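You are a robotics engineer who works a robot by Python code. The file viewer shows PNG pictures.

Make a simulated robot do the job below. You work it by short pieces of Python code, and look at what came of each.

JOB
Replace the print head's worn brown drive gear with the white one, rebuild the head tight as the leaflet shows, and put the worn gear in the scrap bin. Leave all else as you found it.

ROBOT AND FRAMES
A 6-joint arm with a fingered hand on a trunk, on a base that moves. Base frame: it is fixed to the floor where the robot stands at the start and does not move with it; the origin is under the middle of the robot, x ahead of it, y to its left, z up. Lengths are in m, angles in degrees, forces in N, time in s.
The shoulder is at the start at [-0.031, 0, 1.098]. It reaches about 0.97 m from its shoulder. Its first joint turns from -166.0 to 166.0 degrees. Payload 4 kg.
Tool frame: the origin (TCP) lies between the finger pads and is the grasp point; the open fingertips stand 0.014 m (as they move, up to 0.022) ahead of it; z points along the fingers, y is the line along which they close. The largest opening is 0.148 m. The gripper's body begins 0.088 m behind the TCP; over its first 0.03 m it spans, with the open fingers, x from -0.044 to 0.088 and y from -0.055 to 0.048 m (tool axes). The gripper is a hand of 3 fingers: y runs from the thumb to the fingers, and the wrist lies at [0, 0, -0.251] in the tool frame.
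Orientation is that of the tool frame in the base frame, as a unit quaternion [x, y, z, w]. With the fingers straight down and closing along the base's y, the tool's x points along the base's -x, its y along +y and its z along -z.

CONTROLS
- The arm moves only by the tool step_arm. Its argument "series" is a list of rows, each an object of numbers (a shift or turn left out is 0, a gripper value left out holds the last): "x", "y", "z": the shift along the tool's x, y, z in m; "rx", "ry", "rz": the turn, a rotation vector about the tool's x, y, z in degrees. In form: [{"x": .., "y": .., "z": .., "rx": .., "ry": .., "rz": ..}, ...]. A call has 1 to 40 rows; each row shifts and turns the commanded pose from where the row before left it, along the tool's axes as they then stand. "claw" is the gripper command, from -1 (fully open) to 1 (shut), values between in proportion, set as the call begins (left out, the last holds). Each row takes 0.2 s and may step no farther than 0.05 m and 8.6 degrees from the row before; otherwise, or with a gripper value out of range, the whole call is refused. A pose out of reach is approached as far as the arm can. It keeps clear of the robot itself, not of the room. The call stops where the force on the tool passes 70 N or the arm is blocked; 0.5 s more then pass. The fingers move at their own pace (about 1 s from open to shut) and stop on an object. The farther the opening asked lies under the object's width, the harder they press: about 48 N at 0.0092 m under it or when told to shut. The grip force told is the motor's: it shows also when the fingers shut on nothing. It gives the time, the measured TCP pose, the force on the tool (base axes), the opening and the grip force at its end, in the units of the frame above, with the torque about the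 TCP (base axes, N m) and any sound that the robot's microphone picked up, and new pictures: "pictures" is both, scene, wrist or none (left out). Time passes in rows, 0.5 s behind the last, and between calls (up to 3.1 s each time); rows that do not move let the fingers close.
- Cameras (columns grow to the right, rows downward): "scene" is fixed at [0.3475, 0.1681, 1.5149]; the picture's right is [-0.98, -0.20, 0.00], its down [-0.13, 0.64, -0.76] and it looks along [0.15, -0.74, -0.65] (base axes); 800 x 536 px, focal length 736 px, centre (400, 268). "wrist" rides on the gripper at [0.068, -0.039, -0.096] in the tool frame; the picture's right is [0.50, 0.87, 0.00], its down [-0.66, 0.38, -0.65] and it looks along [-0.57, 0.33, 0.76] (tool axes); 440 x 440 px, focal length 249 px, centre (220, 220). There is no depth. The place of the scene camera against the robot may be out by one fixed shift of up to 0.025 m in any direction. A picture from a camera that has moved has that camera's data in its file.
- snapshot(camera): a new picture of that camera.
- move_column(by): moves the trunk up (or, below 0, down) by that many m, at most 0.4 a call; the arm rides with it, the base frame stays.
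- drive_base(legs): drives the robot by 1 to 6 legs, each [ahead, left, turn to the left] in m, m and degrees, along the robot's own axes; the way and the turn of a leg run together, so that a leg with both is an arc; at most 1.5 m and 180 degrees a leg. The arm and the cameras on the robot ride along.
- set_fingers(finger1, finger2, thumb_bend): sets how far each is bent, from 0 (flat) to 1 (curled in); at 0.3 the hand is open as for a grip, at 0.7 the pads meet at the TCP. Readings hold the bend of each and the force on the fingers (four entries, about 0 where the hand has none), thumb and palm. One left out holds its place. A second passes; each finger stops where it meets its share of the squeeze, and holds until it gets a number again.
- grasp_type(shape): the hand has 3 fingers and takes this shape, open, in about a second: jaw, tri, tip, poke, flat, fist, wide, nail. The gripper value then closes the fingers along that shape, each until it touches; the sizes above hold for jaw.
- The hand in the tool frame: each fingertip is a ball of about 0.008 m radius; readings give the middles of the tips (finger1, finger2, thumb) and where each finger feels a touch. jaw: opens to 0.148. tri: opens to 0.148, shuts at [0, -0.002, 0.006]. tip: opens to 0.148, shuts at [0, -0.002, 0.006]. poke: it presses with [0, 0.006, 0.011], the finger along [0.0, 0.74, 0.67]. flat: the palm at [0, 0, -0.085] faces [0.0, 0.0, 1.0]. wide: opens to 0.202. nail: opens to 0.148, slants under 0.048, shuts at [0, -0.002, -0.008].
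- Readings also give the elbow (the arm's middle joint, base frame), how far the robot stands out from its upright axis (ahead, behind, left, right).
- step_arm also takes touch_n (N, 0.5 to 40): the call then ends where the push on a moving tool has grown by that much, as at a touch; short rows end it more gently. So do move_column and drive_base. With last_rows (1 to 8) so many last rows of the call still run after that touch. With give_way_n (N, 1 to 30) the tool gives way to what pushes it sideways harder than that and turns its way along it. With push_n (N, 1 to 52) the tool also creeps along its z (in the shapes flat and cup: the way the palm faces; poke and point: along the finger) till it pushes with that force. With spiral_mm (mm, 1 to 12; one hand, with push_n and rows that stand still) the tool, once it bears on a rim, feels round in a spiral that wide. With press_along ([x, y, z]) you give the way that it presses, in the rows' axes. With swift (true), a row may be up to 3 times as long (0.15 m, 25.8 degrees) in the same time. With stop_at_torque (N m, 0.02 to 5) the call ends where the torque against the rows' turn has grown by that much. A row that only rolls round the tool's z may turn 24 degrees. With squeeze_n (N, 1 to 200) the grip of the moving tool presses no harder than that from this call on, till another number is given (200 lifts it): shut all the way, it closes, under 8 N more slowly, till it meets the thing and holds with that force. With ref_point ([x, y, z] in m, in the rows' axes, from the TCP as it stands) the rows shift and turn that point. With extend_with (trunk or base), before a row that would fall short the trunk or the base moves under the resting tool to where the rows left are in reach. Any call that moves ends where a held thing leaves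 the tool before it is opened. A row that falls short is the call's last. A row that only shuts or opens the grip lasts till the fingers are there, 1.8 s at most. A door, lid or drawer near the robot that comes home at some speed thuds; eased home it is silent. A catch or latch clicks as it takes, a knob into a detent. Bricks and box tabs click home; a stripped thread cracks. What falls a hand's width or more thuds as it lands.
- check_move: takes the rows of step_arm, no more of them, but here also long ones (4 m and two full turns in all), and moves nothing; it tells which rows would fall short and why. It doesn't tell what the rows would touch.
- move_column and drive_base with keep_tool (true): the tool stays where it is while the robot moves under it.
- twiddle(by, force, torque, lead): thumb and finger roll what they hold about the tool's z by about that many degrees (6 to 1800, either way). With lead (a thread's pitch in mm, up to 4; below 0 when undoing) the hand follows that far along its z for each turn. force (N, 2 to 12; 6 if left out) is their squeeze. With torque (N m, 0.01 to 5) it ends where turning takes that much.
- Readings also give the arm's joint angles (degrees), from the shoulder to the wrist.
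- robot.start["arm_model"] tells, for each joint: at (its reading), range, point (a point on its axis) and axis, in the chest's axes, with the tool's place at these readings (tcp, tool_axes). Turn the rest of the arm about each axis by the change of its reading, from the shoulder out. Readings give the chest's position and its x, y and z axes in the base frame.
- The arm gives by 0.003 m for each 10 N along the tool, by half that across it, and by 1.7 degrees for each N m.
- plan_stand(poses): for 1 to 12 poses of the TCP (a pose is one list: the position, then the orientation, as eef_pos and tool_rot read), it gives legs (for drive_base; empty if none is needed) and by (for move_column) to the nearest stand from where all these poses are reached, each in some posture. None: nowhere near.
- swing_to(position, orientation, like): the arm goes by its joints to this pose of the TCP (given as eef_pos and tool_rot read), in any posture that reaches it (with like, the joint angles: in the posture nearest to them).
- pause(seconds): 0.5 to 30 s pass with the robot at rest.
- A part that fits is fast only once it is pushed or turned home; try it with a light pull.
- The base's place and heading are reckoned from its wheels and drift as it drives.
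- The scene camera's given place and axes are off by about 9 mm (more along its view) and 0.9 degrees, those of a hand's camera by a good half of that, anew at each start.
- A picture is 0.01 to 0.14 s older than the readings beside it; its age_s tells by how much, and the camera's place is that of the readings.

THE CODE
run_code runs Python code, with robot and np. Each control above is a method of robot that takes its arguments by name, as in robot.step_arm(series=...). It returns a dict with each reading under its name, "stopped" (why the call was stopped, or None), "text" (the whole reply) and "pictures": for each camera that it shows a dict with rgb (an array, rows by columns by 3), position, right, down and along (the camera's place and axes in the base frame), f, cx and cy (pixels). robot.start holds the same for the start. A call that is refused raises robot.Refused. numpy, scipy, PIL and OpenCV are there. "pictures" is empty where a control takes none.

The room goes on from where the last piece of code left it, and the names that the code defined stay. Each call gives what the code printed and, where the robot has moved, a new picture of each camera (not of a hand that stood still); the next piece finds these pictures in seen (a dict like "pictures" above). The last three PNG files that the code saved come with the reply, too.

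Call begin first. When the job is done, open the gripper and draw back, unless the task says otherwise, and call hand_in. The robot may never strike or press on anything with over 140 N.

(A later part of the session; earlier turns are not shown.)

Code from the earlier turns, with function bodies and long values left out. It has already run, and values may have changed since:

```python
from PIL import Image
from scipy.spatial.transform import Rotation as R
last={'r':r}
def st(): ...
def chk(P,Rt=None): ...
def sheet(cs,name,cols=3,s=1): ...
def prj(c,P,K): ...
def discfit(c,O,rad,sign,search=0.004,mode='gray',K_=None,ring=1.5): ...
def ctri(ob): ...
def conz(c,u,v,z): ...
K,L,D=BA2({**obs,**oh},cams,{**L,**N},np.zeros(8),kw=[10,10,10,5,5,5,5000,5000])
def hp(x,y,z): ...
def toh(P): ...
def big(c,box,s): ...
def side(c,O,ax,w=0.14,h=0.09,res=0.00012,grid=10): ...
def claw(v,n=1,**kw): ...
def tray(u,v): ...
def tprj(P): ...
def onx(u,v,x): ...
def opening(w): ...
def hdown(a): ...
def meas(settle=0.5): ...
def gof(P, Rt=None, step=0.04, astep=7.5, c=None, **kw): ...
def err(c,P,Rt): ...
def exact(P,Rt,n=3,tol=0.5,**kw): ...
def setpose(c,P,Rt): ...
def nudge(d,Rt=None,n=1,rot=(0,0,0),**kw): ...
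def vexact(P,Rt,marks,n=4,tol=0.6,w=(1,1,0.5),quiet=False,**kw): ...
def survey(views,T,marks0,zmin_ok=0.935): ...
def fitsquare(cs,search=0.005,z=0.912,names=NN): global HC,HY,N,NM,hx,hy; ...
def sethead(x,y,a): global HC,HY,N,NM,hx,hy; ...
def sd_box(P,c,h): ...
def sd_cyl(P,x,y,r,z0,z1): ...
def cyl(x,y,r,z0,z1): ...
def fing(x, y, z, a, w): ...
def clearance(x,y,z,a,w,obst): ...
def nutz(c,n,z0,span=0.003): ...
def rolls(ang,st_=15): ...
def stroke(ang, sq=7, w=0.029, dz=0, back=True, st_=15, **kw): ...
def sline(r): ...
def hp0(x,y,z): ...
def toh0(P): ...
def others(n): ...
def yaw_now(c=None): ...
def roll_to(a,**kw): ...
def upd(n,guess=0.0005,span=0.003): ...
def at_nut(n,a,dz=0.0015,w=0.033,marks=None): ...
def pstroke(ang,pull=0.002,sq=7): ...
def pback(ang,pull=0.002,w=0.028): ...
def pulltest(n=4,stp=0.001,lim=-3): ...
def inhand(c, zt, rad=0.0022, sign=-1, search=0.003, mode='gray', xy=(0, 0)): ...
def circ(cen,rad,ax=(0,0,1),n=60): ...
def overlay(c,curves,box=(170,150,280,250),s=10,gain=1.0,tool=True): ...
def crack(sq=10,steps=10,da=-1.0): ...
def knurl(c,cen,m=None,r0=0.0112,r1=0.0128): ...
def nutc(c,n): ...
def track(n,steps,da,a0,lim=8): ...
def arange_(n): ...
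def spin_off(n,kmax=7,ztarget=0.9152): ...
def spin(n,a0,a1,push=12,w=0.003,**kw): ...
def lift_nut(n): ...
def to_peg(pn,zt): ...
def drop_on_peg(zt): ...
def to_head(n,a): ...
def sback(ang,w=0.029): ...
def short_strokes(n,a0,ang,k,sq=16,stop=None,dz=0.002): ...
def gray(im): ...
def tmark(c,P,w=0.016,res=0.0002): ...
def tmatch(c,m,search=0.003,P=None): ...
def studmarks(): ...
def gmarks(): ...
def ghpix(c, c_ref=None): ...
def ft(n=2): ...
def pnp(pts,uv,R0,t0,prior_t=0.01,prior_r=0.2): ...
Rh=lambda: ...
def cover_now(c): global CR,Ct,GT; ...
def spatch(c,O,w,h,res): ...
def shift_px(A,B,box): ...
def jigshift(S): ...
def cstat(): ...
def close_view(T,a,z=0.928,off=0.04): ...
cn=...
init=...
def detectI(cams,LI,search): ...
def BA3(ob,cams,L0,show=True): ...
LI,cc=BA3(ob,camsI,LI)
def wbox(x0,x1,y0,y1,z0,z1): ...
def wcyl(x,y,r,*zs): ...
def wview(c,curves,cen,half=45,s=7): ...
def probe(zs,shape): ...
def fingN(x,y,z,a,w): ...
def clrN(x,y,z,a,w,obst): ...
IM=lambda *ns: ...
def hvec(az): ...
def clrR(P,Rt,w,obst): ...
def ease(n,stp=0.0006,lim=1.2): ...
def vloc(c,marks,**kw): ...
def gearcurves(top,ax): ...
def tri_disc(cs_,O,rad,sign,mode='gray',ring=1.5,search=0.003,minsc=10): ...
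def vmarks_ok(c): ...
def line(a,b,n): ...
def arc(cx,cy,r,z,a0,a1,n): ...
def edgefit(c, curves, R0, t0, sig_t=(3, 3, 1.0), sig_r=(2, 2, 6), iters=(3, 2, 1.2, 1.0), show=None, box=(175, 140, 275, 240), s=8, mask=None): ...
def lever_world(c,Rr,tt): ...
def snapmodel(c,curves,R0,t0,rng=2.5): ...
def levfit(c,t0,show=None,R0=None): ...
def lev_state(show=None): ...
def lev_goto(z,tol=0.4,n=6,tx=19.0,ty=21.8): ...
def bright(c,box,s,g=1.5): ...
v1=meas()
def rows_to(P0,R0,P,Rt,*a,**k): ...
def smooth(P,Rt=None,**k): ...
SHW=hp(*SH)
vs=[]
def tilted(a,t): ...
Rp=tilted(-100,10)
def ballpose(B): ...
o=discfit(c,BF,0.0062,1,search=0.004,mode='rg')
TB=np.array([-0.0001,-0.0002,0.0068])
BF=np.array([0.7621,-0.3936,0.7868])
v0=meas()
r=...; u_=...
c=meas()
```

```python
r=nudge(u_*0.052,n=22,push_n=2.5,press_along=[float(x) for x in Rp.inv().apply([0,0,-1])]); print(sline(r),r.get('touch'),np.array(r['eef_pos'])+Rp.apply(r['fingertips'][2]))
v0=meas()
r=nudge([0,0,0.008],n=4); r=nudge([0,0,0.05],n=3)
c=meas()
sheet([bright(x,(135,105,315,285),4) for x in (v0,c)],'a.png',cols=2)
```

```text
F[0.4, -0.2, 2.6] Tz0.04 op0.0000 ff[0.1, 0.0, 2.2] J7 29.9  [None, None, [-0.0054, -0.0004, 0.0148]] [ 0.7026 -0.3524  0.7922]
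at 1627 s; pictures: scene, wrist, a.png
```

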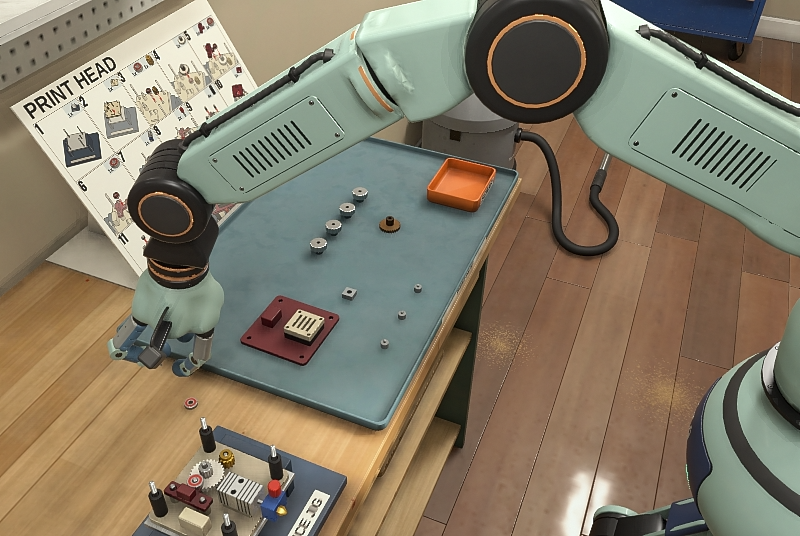

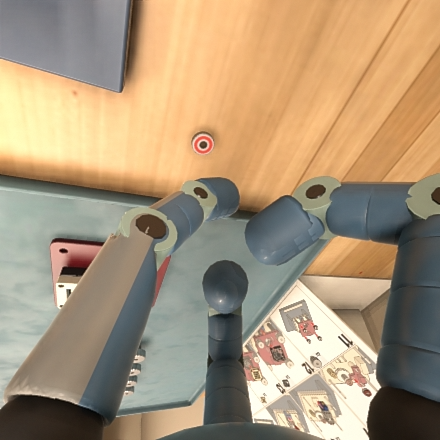

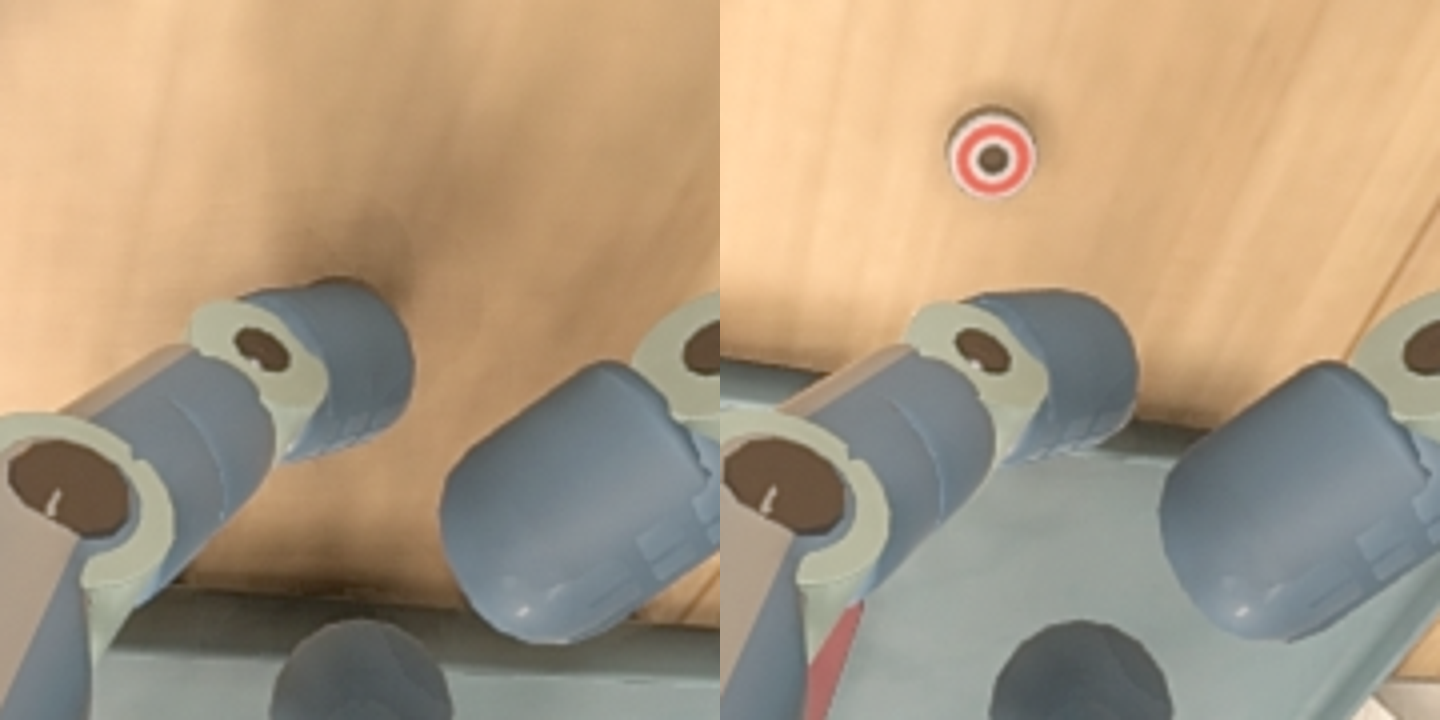

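```python
Rt=hdown(-57)
smooth([0.70,-0.355,0.86],Rt,vmax=0.015)
r=robot.grasp_type(shape='nail'); last['r']=r
claw(opening(0.03),3,squeeze_n=5.5)
vs=[meas()]
BF=conz(vs[0],*prj(vs[0],np.array([0.704,-0.353,0.786]),K),0.786)
o=discfit(vs[0],BF,0.0062,1,search=0.006,mode='rg'); print(o); BF=o[1]
smooth(BF+[0,0,0.03],Rt,vmax=0.012,touch_n=4); vs.append(meas())
claw(opening(0.021),2)
c=vexact(BF+[0,0,0.012],Rt,[],tol=0.8,step=0.006,touch_n=3); vs.append(c)
for x in vs: print(discfit(x,BF,0.0062,1,search=0.004,mode='rg'),discfit(x,BF,0.0027,-1,search=0.004))
print(tri_disc(vs,BF,0.0062,1,mode='rg'),st()['joint angles'])
sheet([bright(x,(135,105,315,285),4) for x in vs[1:]],'a.png',cols=2)
```

```text
(array([226.1727, 146.2549]), array([ 0.7024, -0.3524,  0.786 ]), np.float32(51.30228))
err mm [-0.091   0.397  -0.9946] [ 0.2437 -0.0425  0.0593] nv None
(array([226.1712, 146.2539]), array([ 0.7024, -0.3524,  0.786 ]), np.float32(50.4861)) (array([226.1424, 146.3201]), array([ 0.7025, -0.3525,  0.786 ]), np.float32(104.58918))
(array([221.9867, 175.1724]), array([ 0.7025, -0.3527,  0.786 ]), np.float32(58.326668)) (array([222.    , 175.3119]), array([ 0.7026, -0.3527,  0.786 ]), np.float32(105.01898))
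(array([222.1791, 195.948 ]), array([ 0.7019, -0.3528,  0.786 ]), np.float32(47.43181)) (array([222.4148, 195.9009]), array([ 0.702 , -0.3527,  0.786 ]), np.float32(70.10632))
(array([ 0.7024, -0.3528,  0.7857]), [0.3, 0.2, 0.4]) [-15.2, 62.9, 0.0, 48.6, -2.3, 60.0, -15.7]
at 1644 s; pictures: scene, wrist, a.png
```

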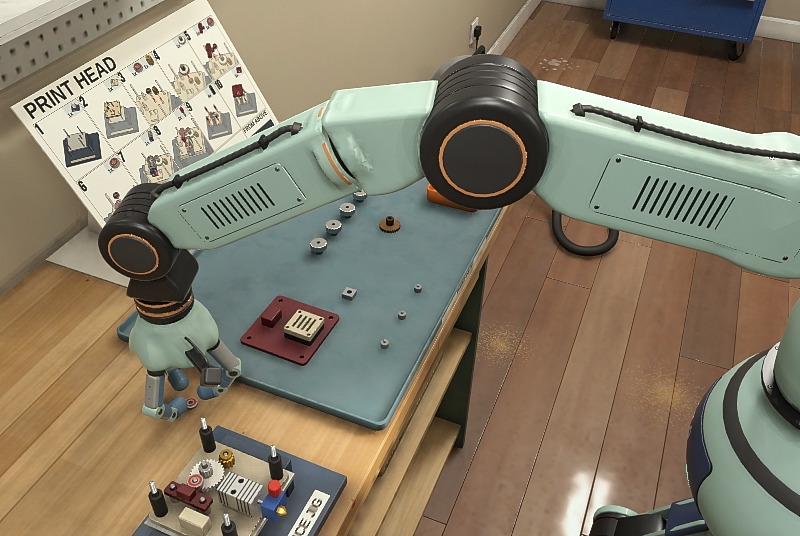

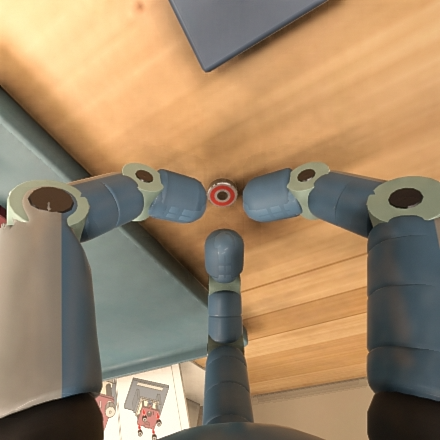

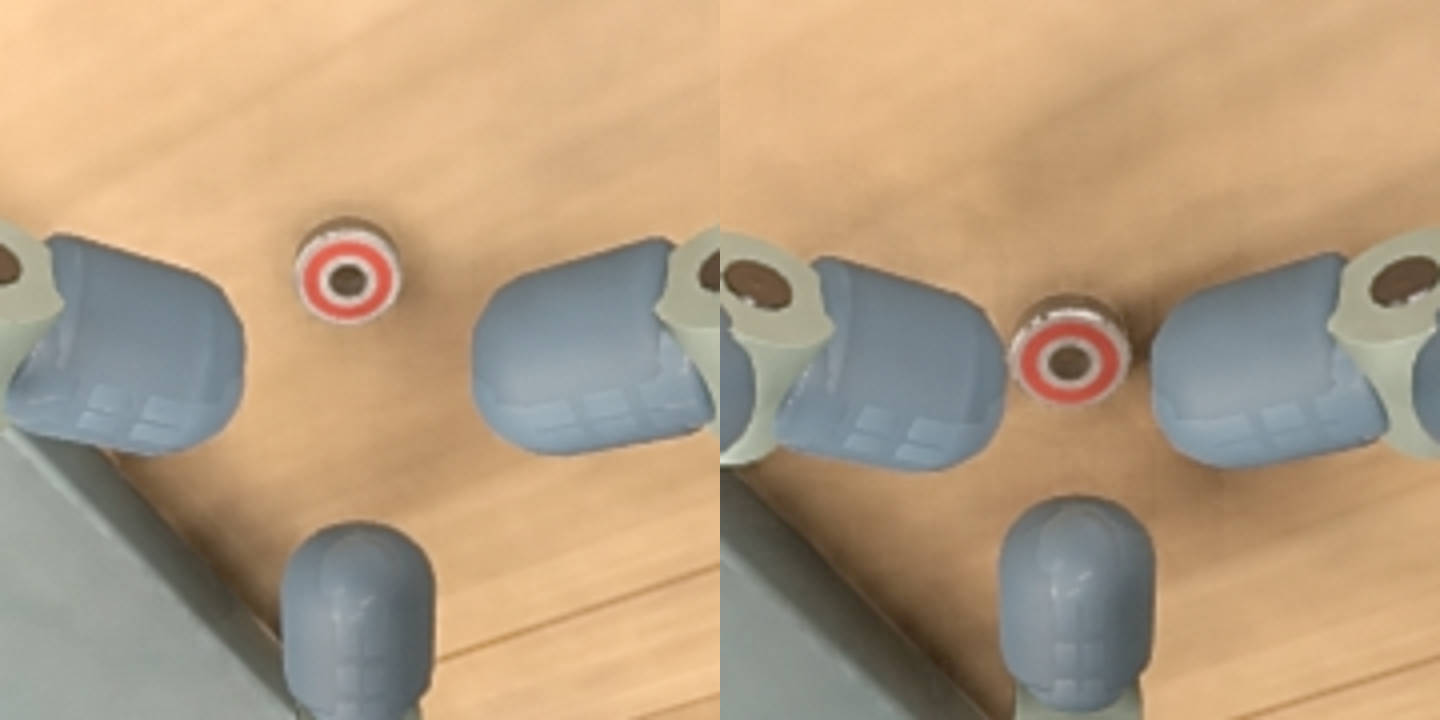

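```python
BF=np.array([0.7023,-0.3527,0.7856]); bm=[(BF,0.0062,1,'rg',25)]
c=vloc(meas(),bm)
r=gof(BF+[0,0,-0.0035],Rt,c=c,step=0.0015,touch_n=2.5); print(sline(r))
c=vexact(BF+[0,0,-0.0035],Rt,bm,tol=0.6,step=0.002,touch_n=2.5,n=3); print(st()['mean force'],st()['finger forces'])
v0=c
sheet([bright(x,(165,150,285,270),6) for x in (v0,)],'a.png',cols=1)
print(inhand(c,-0.0035,0.0027,-1))
```

```text
F[-0.1, -0.4, -0.2] Tz-0.02 op0.0209 ff[0.0, 0.0, 0.0] J7 -15.5 
err mm [0.1314 0.1068 0.2759] [-0.1326  0.1248  0.0686] nv 1
[-0.02, -0.36, -0.16] [0.0, 0.1, 0.1, 0.0, 0.0, 0.0]
(array([ 0.    , -0.0003, -0.0035]), np.float32(70.34673))
at 1649 s; pictures: scene, wrist, a.png
```

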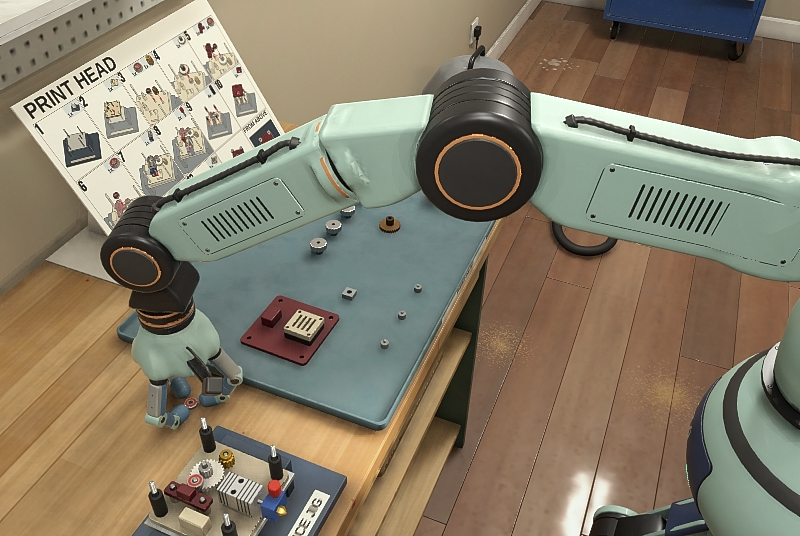

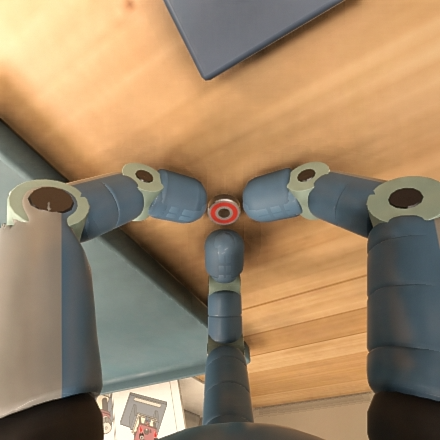

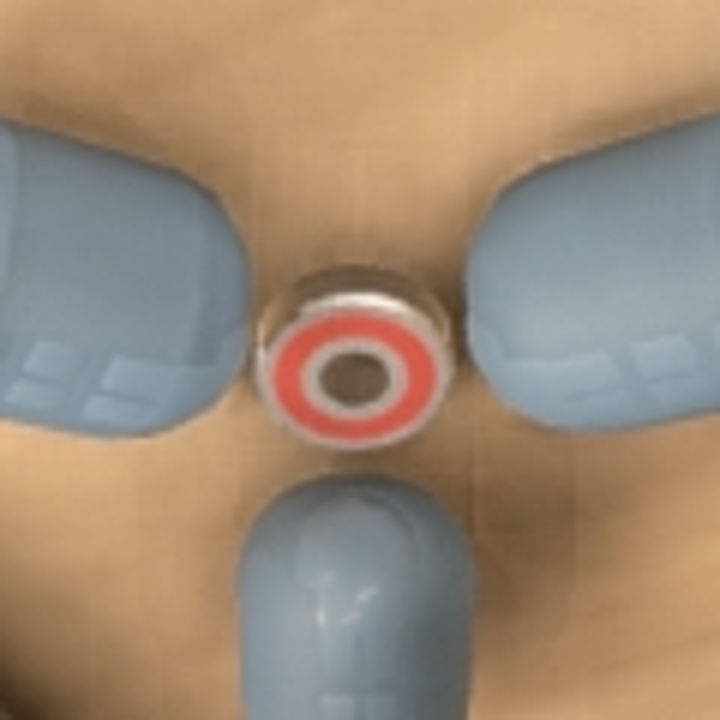

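```python
r=claw(1,3,squeeze_n=6); print(sline(r),r['mean force'],r['fingertips'])
v0=meas()
r=nudge([0,0,0.010],n=5); print(sline(r))
v2=meas(); print(inhand(v2,-0.003,0.0027,-1),inhand(v2,-0.003,0.0062,1,mode='rg'))
sheet([bright(x,(165,150,285,270),5) for x in (v0,v2,v1)],'a.png',cols=3)
```

```text
F[-0.2, 0.3, 0.5] Tz0.00 op0.0096 ff[5.8, 5.2, 5.0] J7 -15.5  [0.25, 0.09, 0.93] [[0.011, 0.0062, -0.008], [-0.0105, 0.006, -0.0079], [-0.0003, -0.0126, -0.007]]
F[-0.3, 0.4, -0.4] Tz0.01 op0.0096 ff[5.3, 5.2, 5.1] J7 -15.5 
(array([ 0.001 , -0.0005, -0.003 ]), np.float32(18.014488)) (array([ 0.0006, -0.0005, -0.003 ]), np.float32(32.505013))
at 1652 s; pictures: scene, wrist, a.png
```

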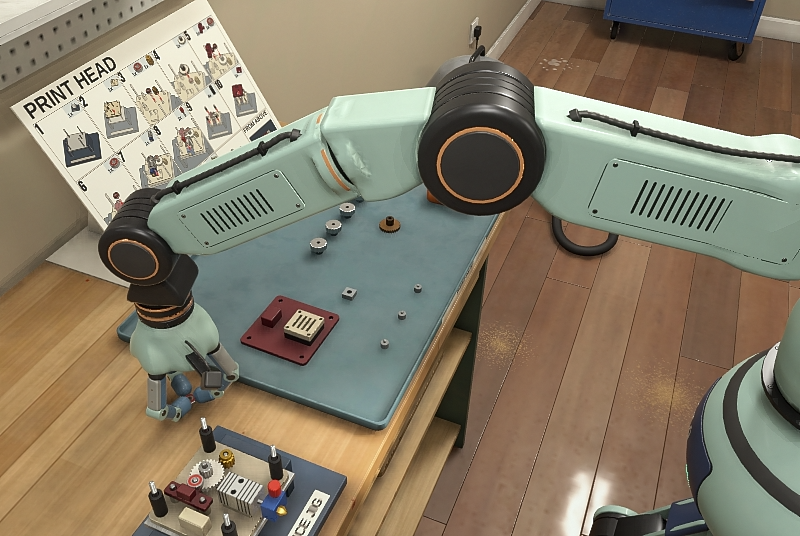

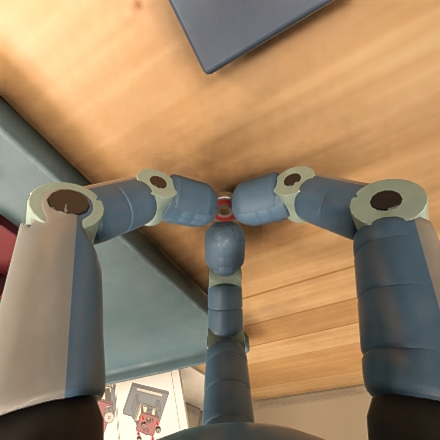

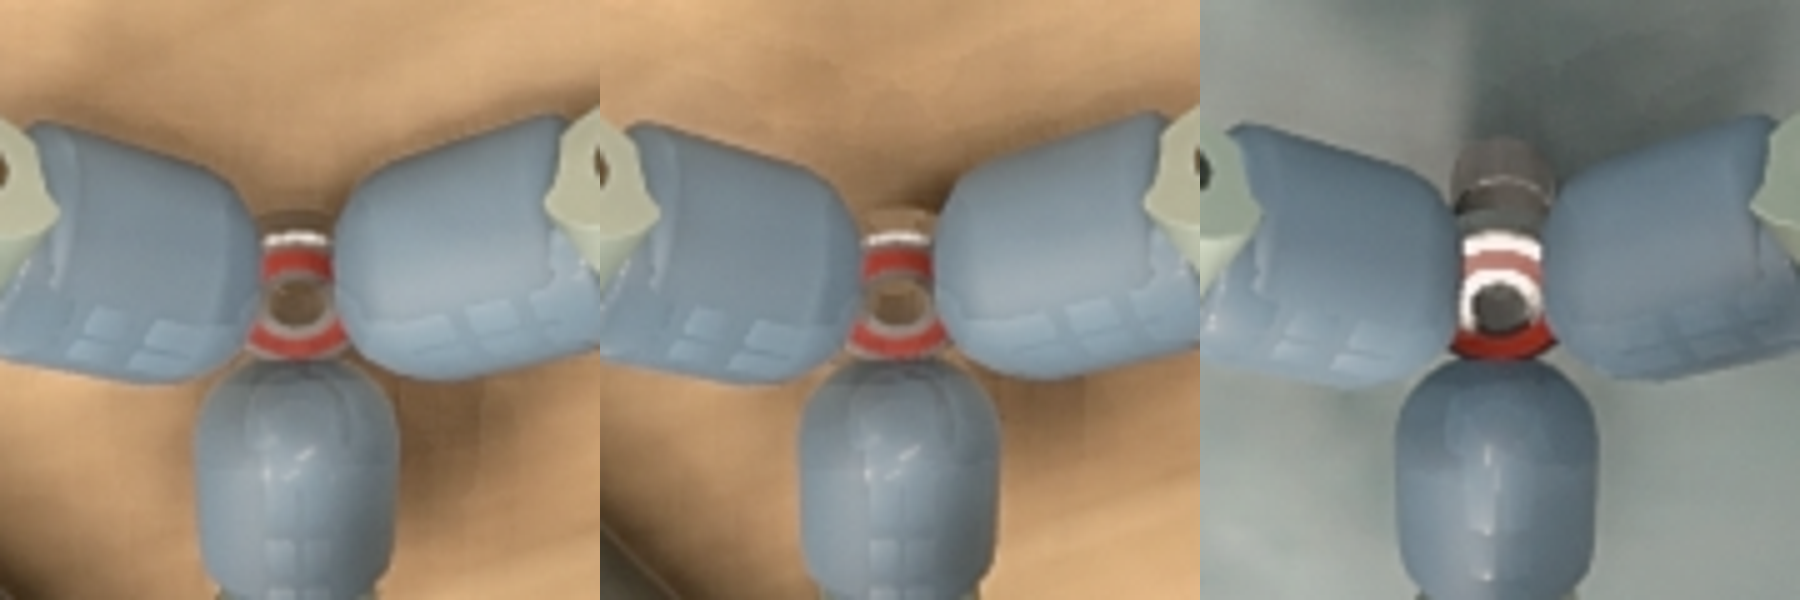

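```python
r=nudge([0,0,-0.013],n=13,touch_n=2.5); print(r['eef_pos'],sline(r))
r=claw(opening(0.02),3); print(r['mean force'])
r=nudge([0,0,-0.005],n=8,touch_n=2.5); print(r['eef_pos'],sline(r),r.get('touch'))
r=robot.pause(seconds=0.5); print(r['eef_pos'],r['mean force'],r['finger forces'])
c=meas(); print(c['P'],inhand(c,-0.0045,0.0027,-1),inhand(c,-0.0045,0.0062,1,mode='rg'))
sheet([bright(x,(165,150,285,270),6) for x in (c,)],'a.png',cols=1)
```

```text
[0.7029, -0.3515, 0.7834] F[-0.2, 0.7, 2.2] Tz0.03 op0.0100 ff[4.5, 3.8, 4.1] J7 -15.5 stopped in row 13: the force on the tool changed by as much as was asked; the commanded pose now lies on the row's line, as far along as the tool got
[-0.03, 0.1, 0.44]
[0.703, -0.3519, 0.7805] F[0.2, -0.3, 2.0] Tz0.05 op0.0199 ff[0.6, 0.4, 0.7] J7 -15.5 stopped in row 8: the force on the tool changed by as much as was asked; the commanded pose now lies on the row's line, as far along as the tool got [[0.0149, 0.0095, 0.0002], [-0.0158, 0.0086, -0.0004], [0.0, -0.0176, 0.0003]]
[0.703, -0.3519, 0.7805] [-0.78, -0.14, 1.49] [0.5, 0.4, 0.1, 0.0, 0.6, 0.0]
[ 0.7026 -0.3521  0.7806] (array([-0.0001,  0.0001, -0.0045]), np.float32(69.46426)) (array([-0.    ,  0.0001, -0.0045]), np.float32(64.73288))
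at 1660 s; pictures: scene, wrist, a.png
```

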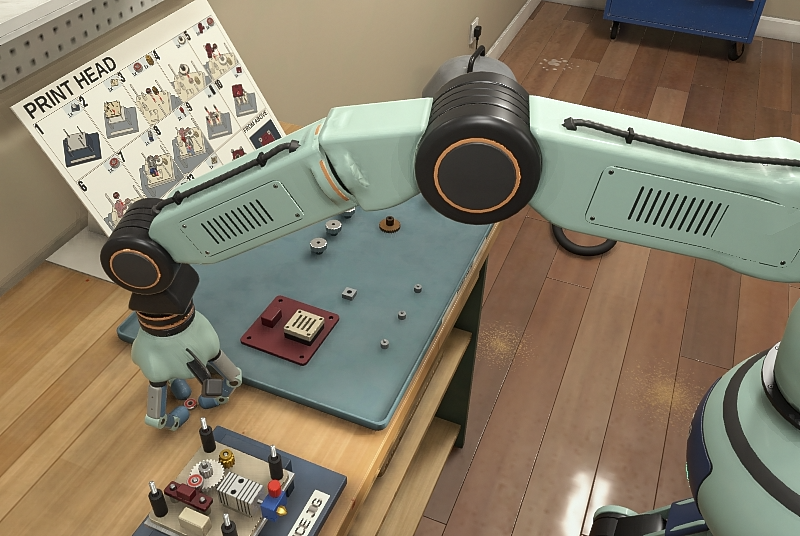

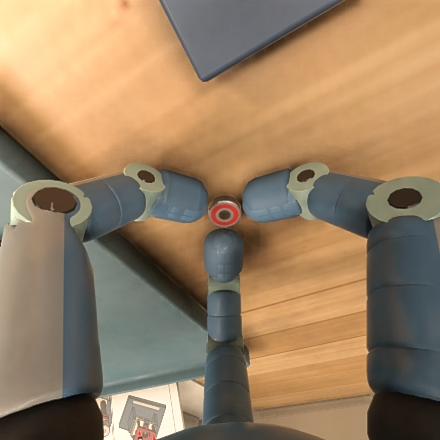

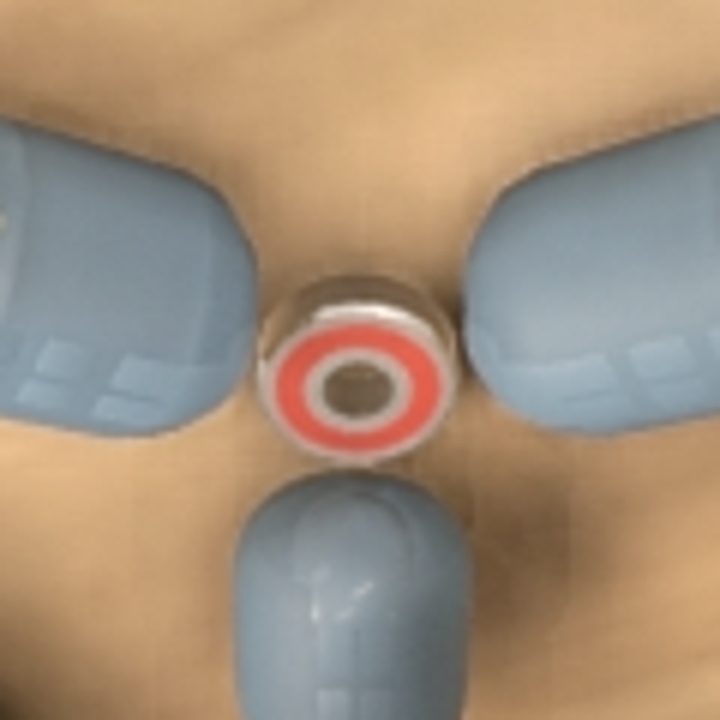

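```python
r=robot.step_arm(series=[{}]*4,claw=1.0,squeeze_n=6,push_n=2.5); last['r']=r; print(r['eef_pos'],sline(r),r['mean force'],r['fingertips'])
v0=meas()
r=nudge([0,0,0.012],n=4); print(sline(r),r['fingertips'])
v2=meas(); print(inhand(v2,-0.004,0.0027,-1),inhand(v2,-0.004,0.0062,1,mode='rg'))
robot.pause(seconds=5); v3=meas(); print(inhand(v3,-0.004,0.0062,1,mode='rg'),st()['opening'])
sheet([bright(x,(165,150,285,270),5) for x in (v0,v3,v1)],'a.png',cols=3)
```

```text
[0.7032, -0.3519, 0.7806] F[0.4, -0.4, 1.7] Tz0.01 op0.0119 ff[3.4, 3.0, 2.2] J7 -15.4  [0.15, 0.06, 2.09] [[0.0121, 0.0071, -0.0092], [-0.0105, 0.006, -0.0084], [-0.0011, -0.0127, -0.0083]]
F[1.4, 0.0, -0.6] Tz0.01 op0.0118 ff[4.5, 3.9, 3.8] J7 -15.4  [[0.0114, 0.0062, -0.0094], [-0.0108, 0.006, -0.0091], [-0.0011, -0.0127, -0.0083]]
(array([ 0.0006,  0.0002, -0.004 ]), np.float32(24.205486)) (array([ 0.0001,  0.0003, -0.004 ]), np.float32(33.40323))
(array([ 0.0003,  0.0001, -0.004 ]), np.float32(37.875652)) 0.0113
at 1669 s; pictures: scene, wrist, a.png
```

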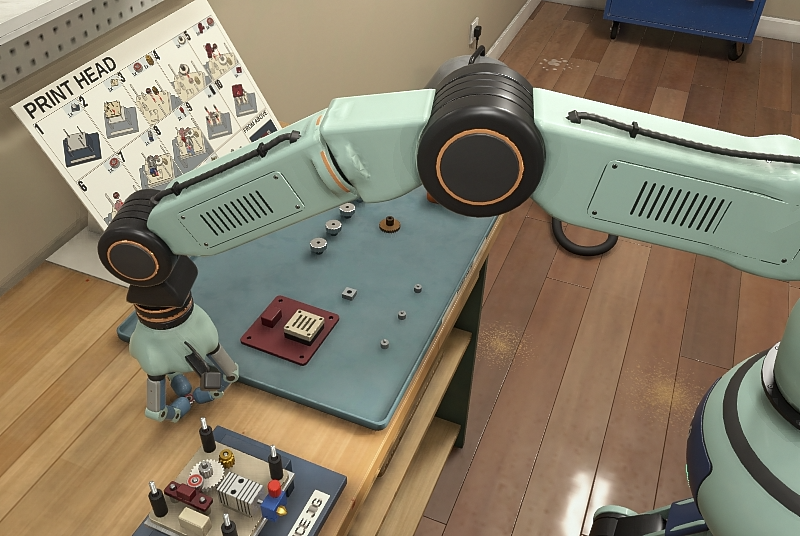

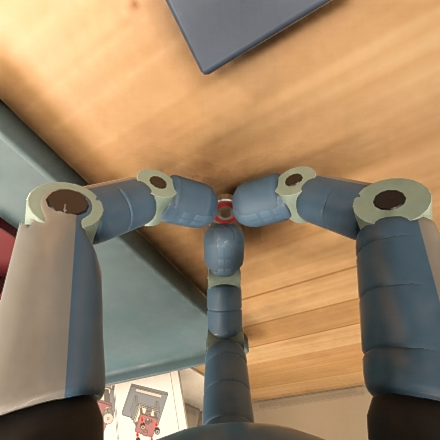

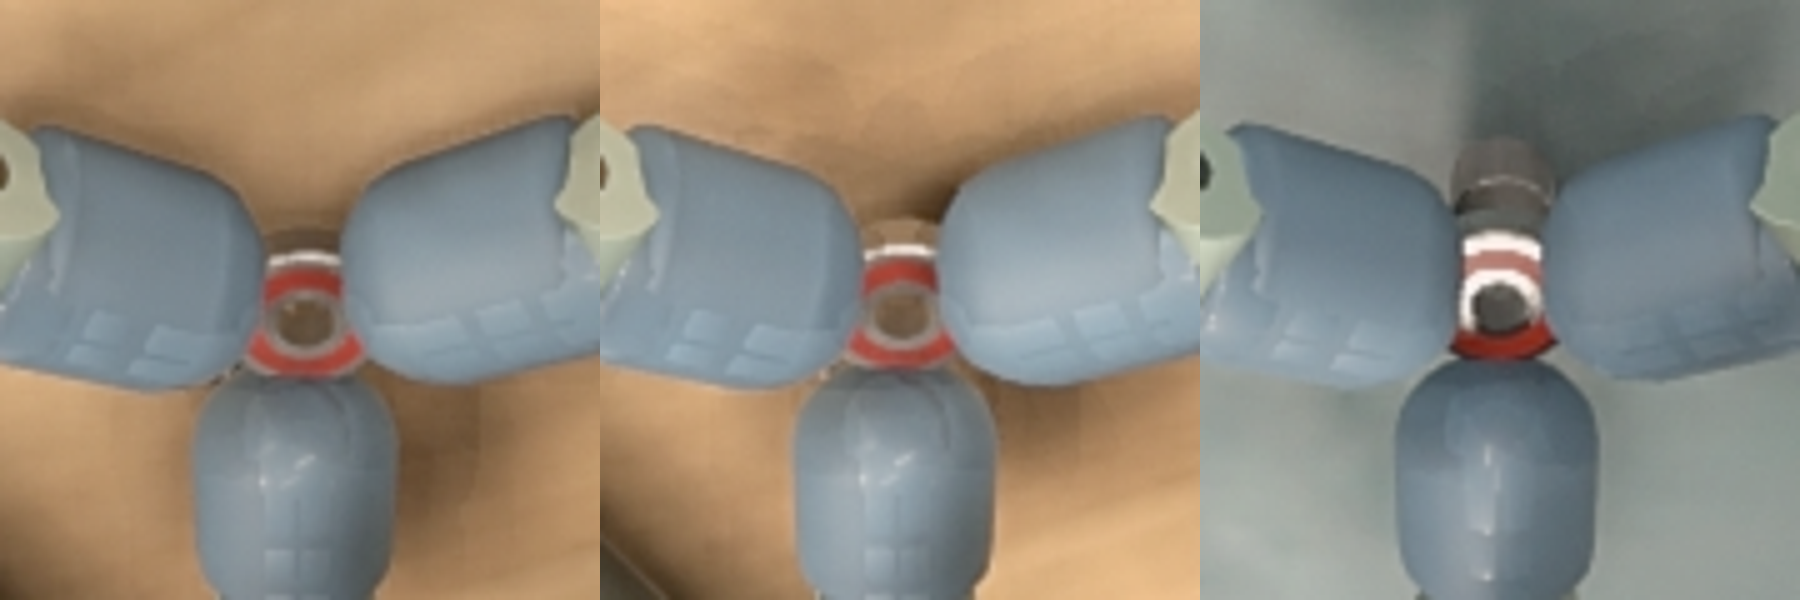

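```python
print(SHW)
Rb=hdown(-20); MB=IM('h1','h2','pin','lp1')
smooth([0.685,-0.345,0.935],hdown(-40),vmax=0.025); print(sline(st()))
assert st()['opening']>0.008
smooth(np.r_[SHW[:2],0.93],Rb,vmax=0.025); print(sline(st()))
assert st()['opening']>0.008
c=vloc(meas(),MB); v0=c
r=gof(np.r_[SHW[:2],0.895],Rb,c=c,step=0.006,touch_n=3)
c=vloc(meas(),MB); print(c.get('nv'),toh(c['P']),err(c,SHW,Rb),inhand(c,-0.0037,0.0027,-1),inhand(c,-0.0037,0.0062,1,mode='rg'),sline(st()))
sheet([bright(x,(165,150,285,270),6) for x in (v0,c)],'a.png',cols=2)
```

```text
[ 0.6091 -0.2148  0.8867]
F[0.3, -0.3, -0.1] Tz-0.01 op0.0113 ff[4.0, 3.4, 4.0] J7 -31.7 
F[0.4, 0.0, -0.1] Tz0.00 op0.0112 ff[3.2, 3.9, 3.8] J7 -37.2 
3 [20.0809 -6.6577  0.8933] (array([0.2845, 1.1865, 6.6478]), array([-0.1338,  0.1456, -0.2325])) (array([-0.0005,  0.0005, -0.0037]), np.float32(26.845276)) (array([ 0.0002,  0.0003, -0.0037]), np.float32(19.035084)) F[0.3, -0.2, 0.2] Tz0.02 op0.0112 ff[3.3, 3.7, 3.8] J7 -36.3
at 1676 s; pictures: scene, wrist, a.png
```

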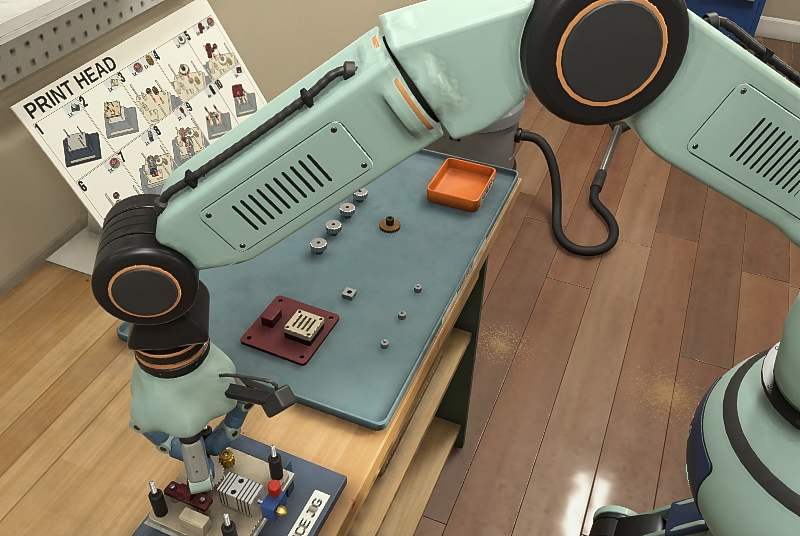

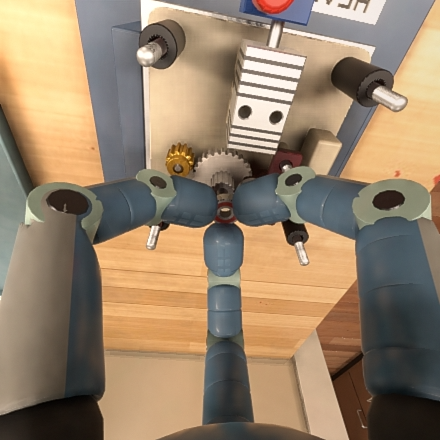

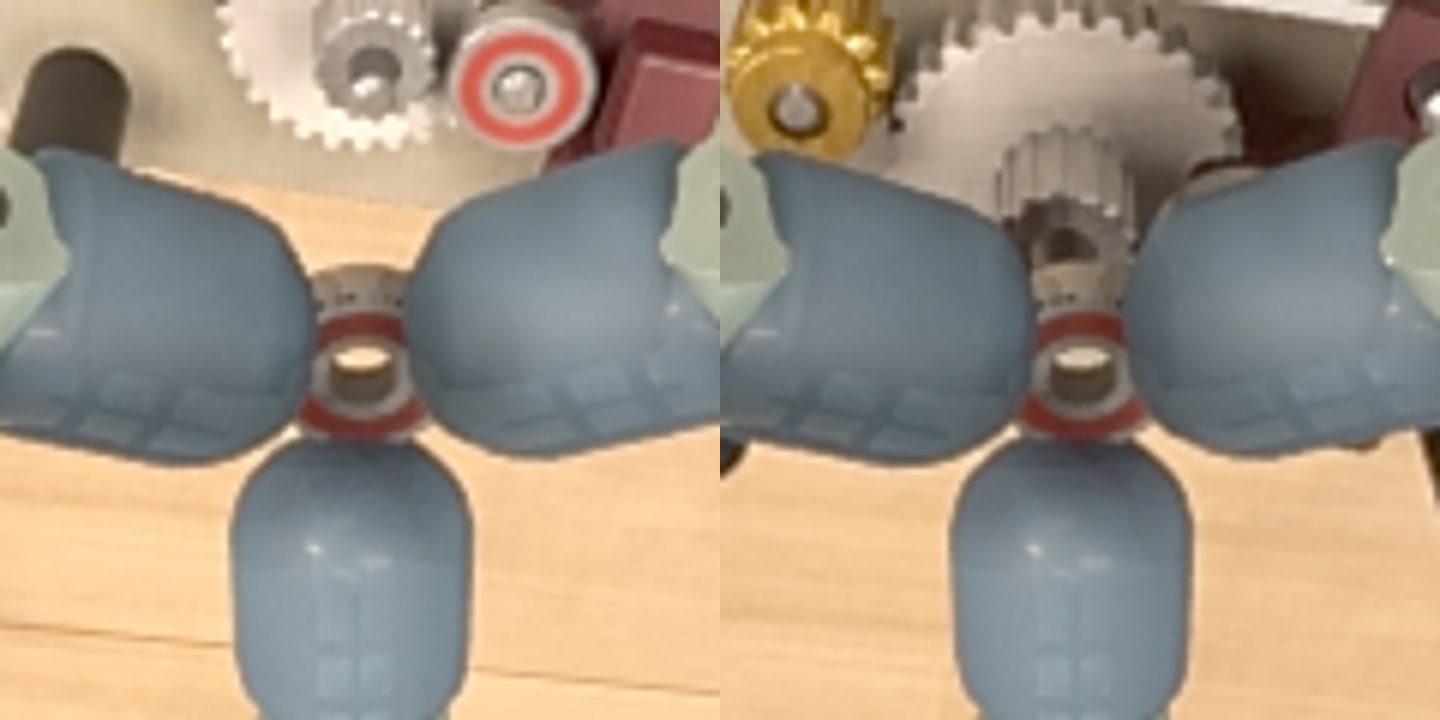

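```python
oo,d=tray(225.3,212.7)
for zt in (-0.003,-0.0035,-0.004): print(zt,oo+d*(zt-oo[2])/d[2])
hB=np.array([0.0003,0.0001,0])
c=vexact(np.r_[SHW[:2],0.8903]-Rb.apply(hB),Rb,MB,tol=0.4,n=4,step=0.002,touch_n=2.5,w=(1,1,0.4)); v0=c
r=nudge([0,0,-0.004],n=5,touch_n=2.5); print(sline(r))
c=vloc(meas(),MB); print(toh(c['P']),st()['mean force'])
sheet([bright(x,(165,150,285,270),6) for x in (v0,c)],'a.png',cols=2)
```

```text
-0.003 [ 0.0002  0.0003 -0.003 ]
-0.0035 [ 0.0006  0.     -0.0035]
-0.004 [ 0.0009 -0.0002 -0.004 ]
err mm [ 0.3934  0.6476 -0.4313] [-0.1469  0.1388 -0.1675] nv 3
F[1.2, -1.1, -0.6] Tz-0.01 op0.0116 ff[4.1, 3.2, 4.2] J7 -36.3 
[20.1438 -7.7582  0.8864] [0.29, 0.09, -0.23]
at 1683 s; pictures: scene, wrist, a.png
```

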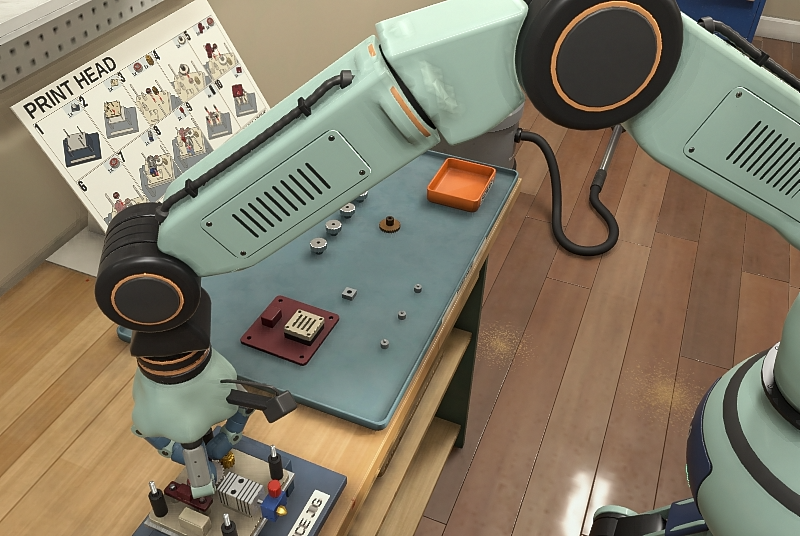

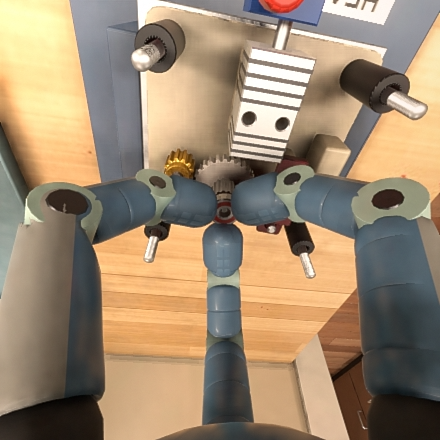

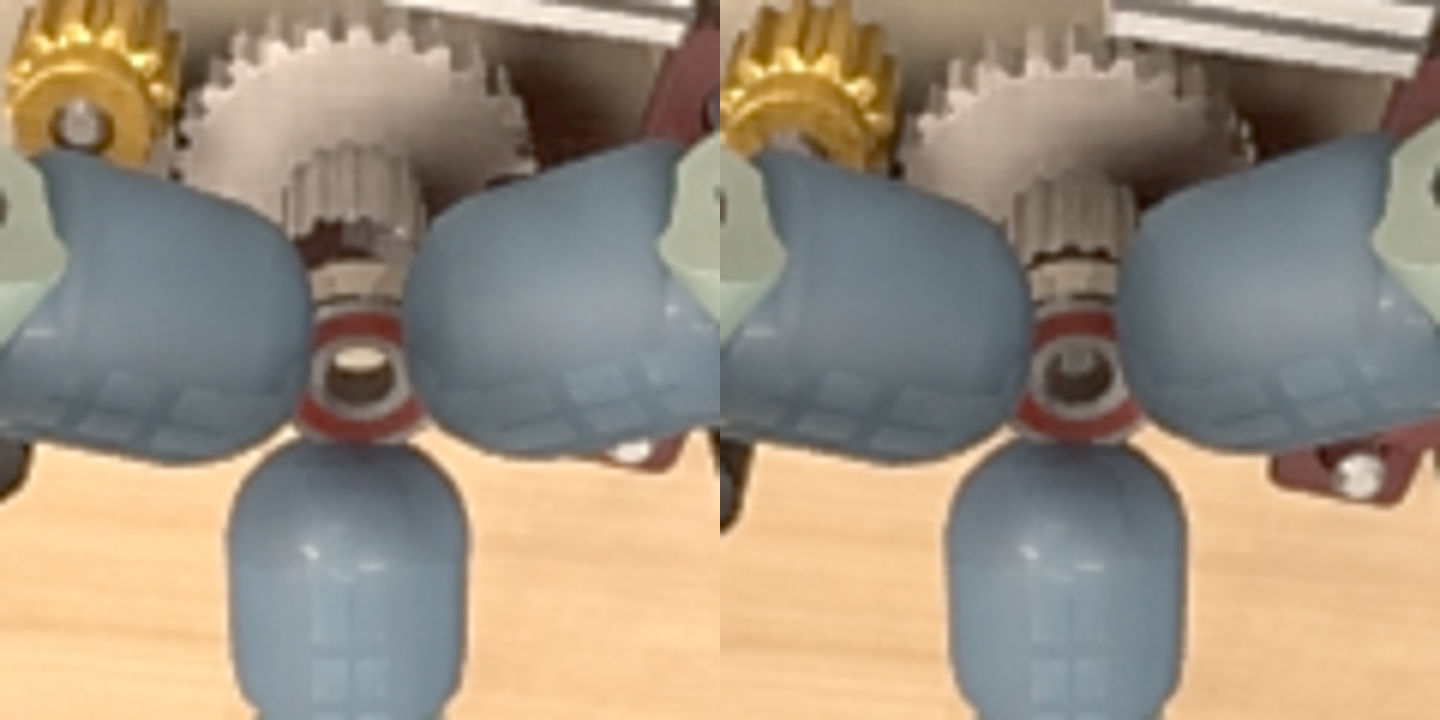

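```python
r=nudge([0,0,-0.003],n=4,touch_n=2.5); print(sline(r))
if not r['stopped']: ease(5,lim=1.0)
c=vloc(meas(),MB); print(toh(c['P']),st()['mean force'],st().get('touch'))
sheet([bright(x,(165,150,285,270),6) for x in (c,)],'a.png',cols=1)
```

```text
F[1.3, 0.2, -0.8] Tz-0.01 op0.0115 ff[4.2, 3.3, 3.5] J7 -36.4 
[0.6087, -0.2146, 0.8834] [0.0, -0.13, 0.09] [4.2, 3.5, 3.4]
[0.6088, -0.2141, 0.8823] [-0.2, 0.13, -0.14] [4.1, 3.5, 3.4]
[0.6087, -0.2141, 0.8819] [0.15, -0.05, 1.6] [5.2, 4.9, 3.6]
[20.3812 -8.0389  0.8819] [-0.01, -0.57, 1.45] [[0.0068, 0.0021, -0.0015], [-0.0055, 0.0049, -0.0017], [0.0005, -0.0077, -0.0021]]
at 1688 s; pictures: scene, wrist, a.png
```

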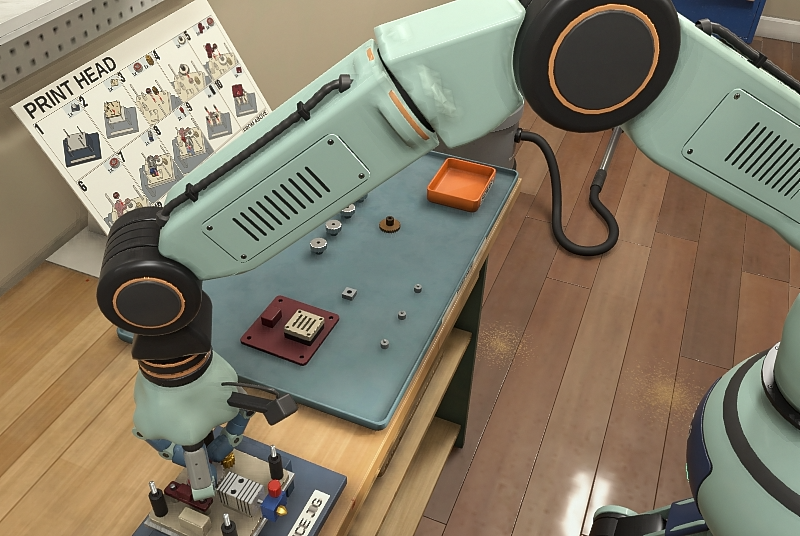

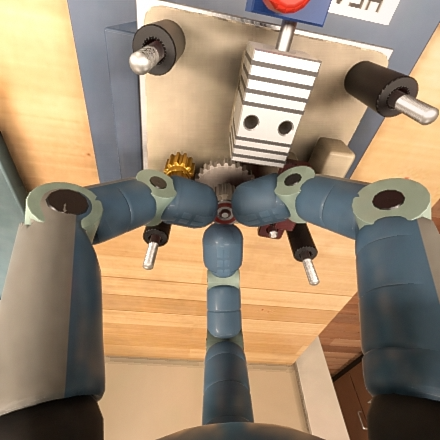

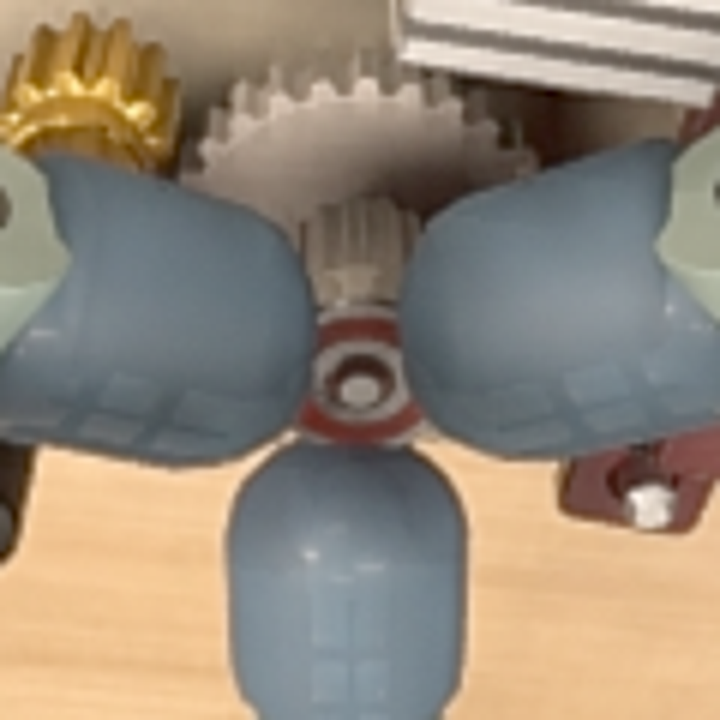

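```python
r=claw(opening(0.018),3); print(sline(r),r['mean force'])
r=nudge([0,0,0.021],n=7,touch_n=3); print(sline(r))
r=nudge([0,0,0.026],n=2); claw(opening(0.07),2)
T=hp(15,0,0.875)
chk2=[]
for a in (-30,25,-85,-135):
    chk2.append(vloc(close_view(T,a,z=0.932,off=0.028),IM('h1','h2','pin')))
sheet([bright(x,(90,0,350,260),3) for x in chk2],'a.png',cols=2)
for nm_ in ('tb','ib','lp1','lp2','h1','h2','pin'):
    try:
        O,e=tri_disc(chk2,LI[nm_],init[nm_][1],init[nm_][2],mode=init[nm_][3]); print(nm_,np.round(toh(O),4),'was',np.round(toh(LI[nm_]),4),e)
    except Exception as ex_: print(nm_,ex_)
sheet([bright(x,(90,0,350,260),3) for x in (cn[0],cn[2],cn[4],cn[6])],'b.png',cols=2)
```

```text
F[-1.2, 0.0, 0.0] Tz-0.02 op0.0171 ff[0.0, 0.0, 0.0] J7 -36.4  [-0.15, -0.04, 0.68]
F[0.8, 0.3, 0.8] Tz0.00 op0.0172 ff[0.1, 0.1, 0.0] J7 -36.4 
vloc jump ignored [ 0.7 -1.7 -1.5]
tb [19.6927 -7.7438  0.885 ] was [20.305  -7.4145  0.8858] [0.3, 0.2, 0.7, 0.4]
ib [19.6655  8.4171  0.8788] was [20.1325  7.5603  0.8796] [0.3, 0.2, 0.8, 0.5]
lp1 [ 1.838  21.9208  0.8775] was [ 2.2533 21.7676  0.8788] [0.5, 0.2, 1.0, 0.6]
lp2 [35.6452 21.7223  0.8786] was [36.1791 21.6393  0.8783] [0.9, 0.3, 1.0, 0.5]
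h1 [-23.4998   7.2009   0.8846] was [-23.0945   6.9361   0.8855] [0.5, 0.3, 1.1, 0.5]
h2 [-23.4847  -5.761    0.8847] was [-23.0614  -6.0133   0.8856] [0.4, 0.3, 1.0, 0.4]
pin [ 13.1161 -31.7368   0.873 ] was [ 13.0805 -31.748    0.8734] [0.3, 0.1, 0.7, 0.3]
at 1703 s; pictures: scene, wrist, a.png, b.png
```

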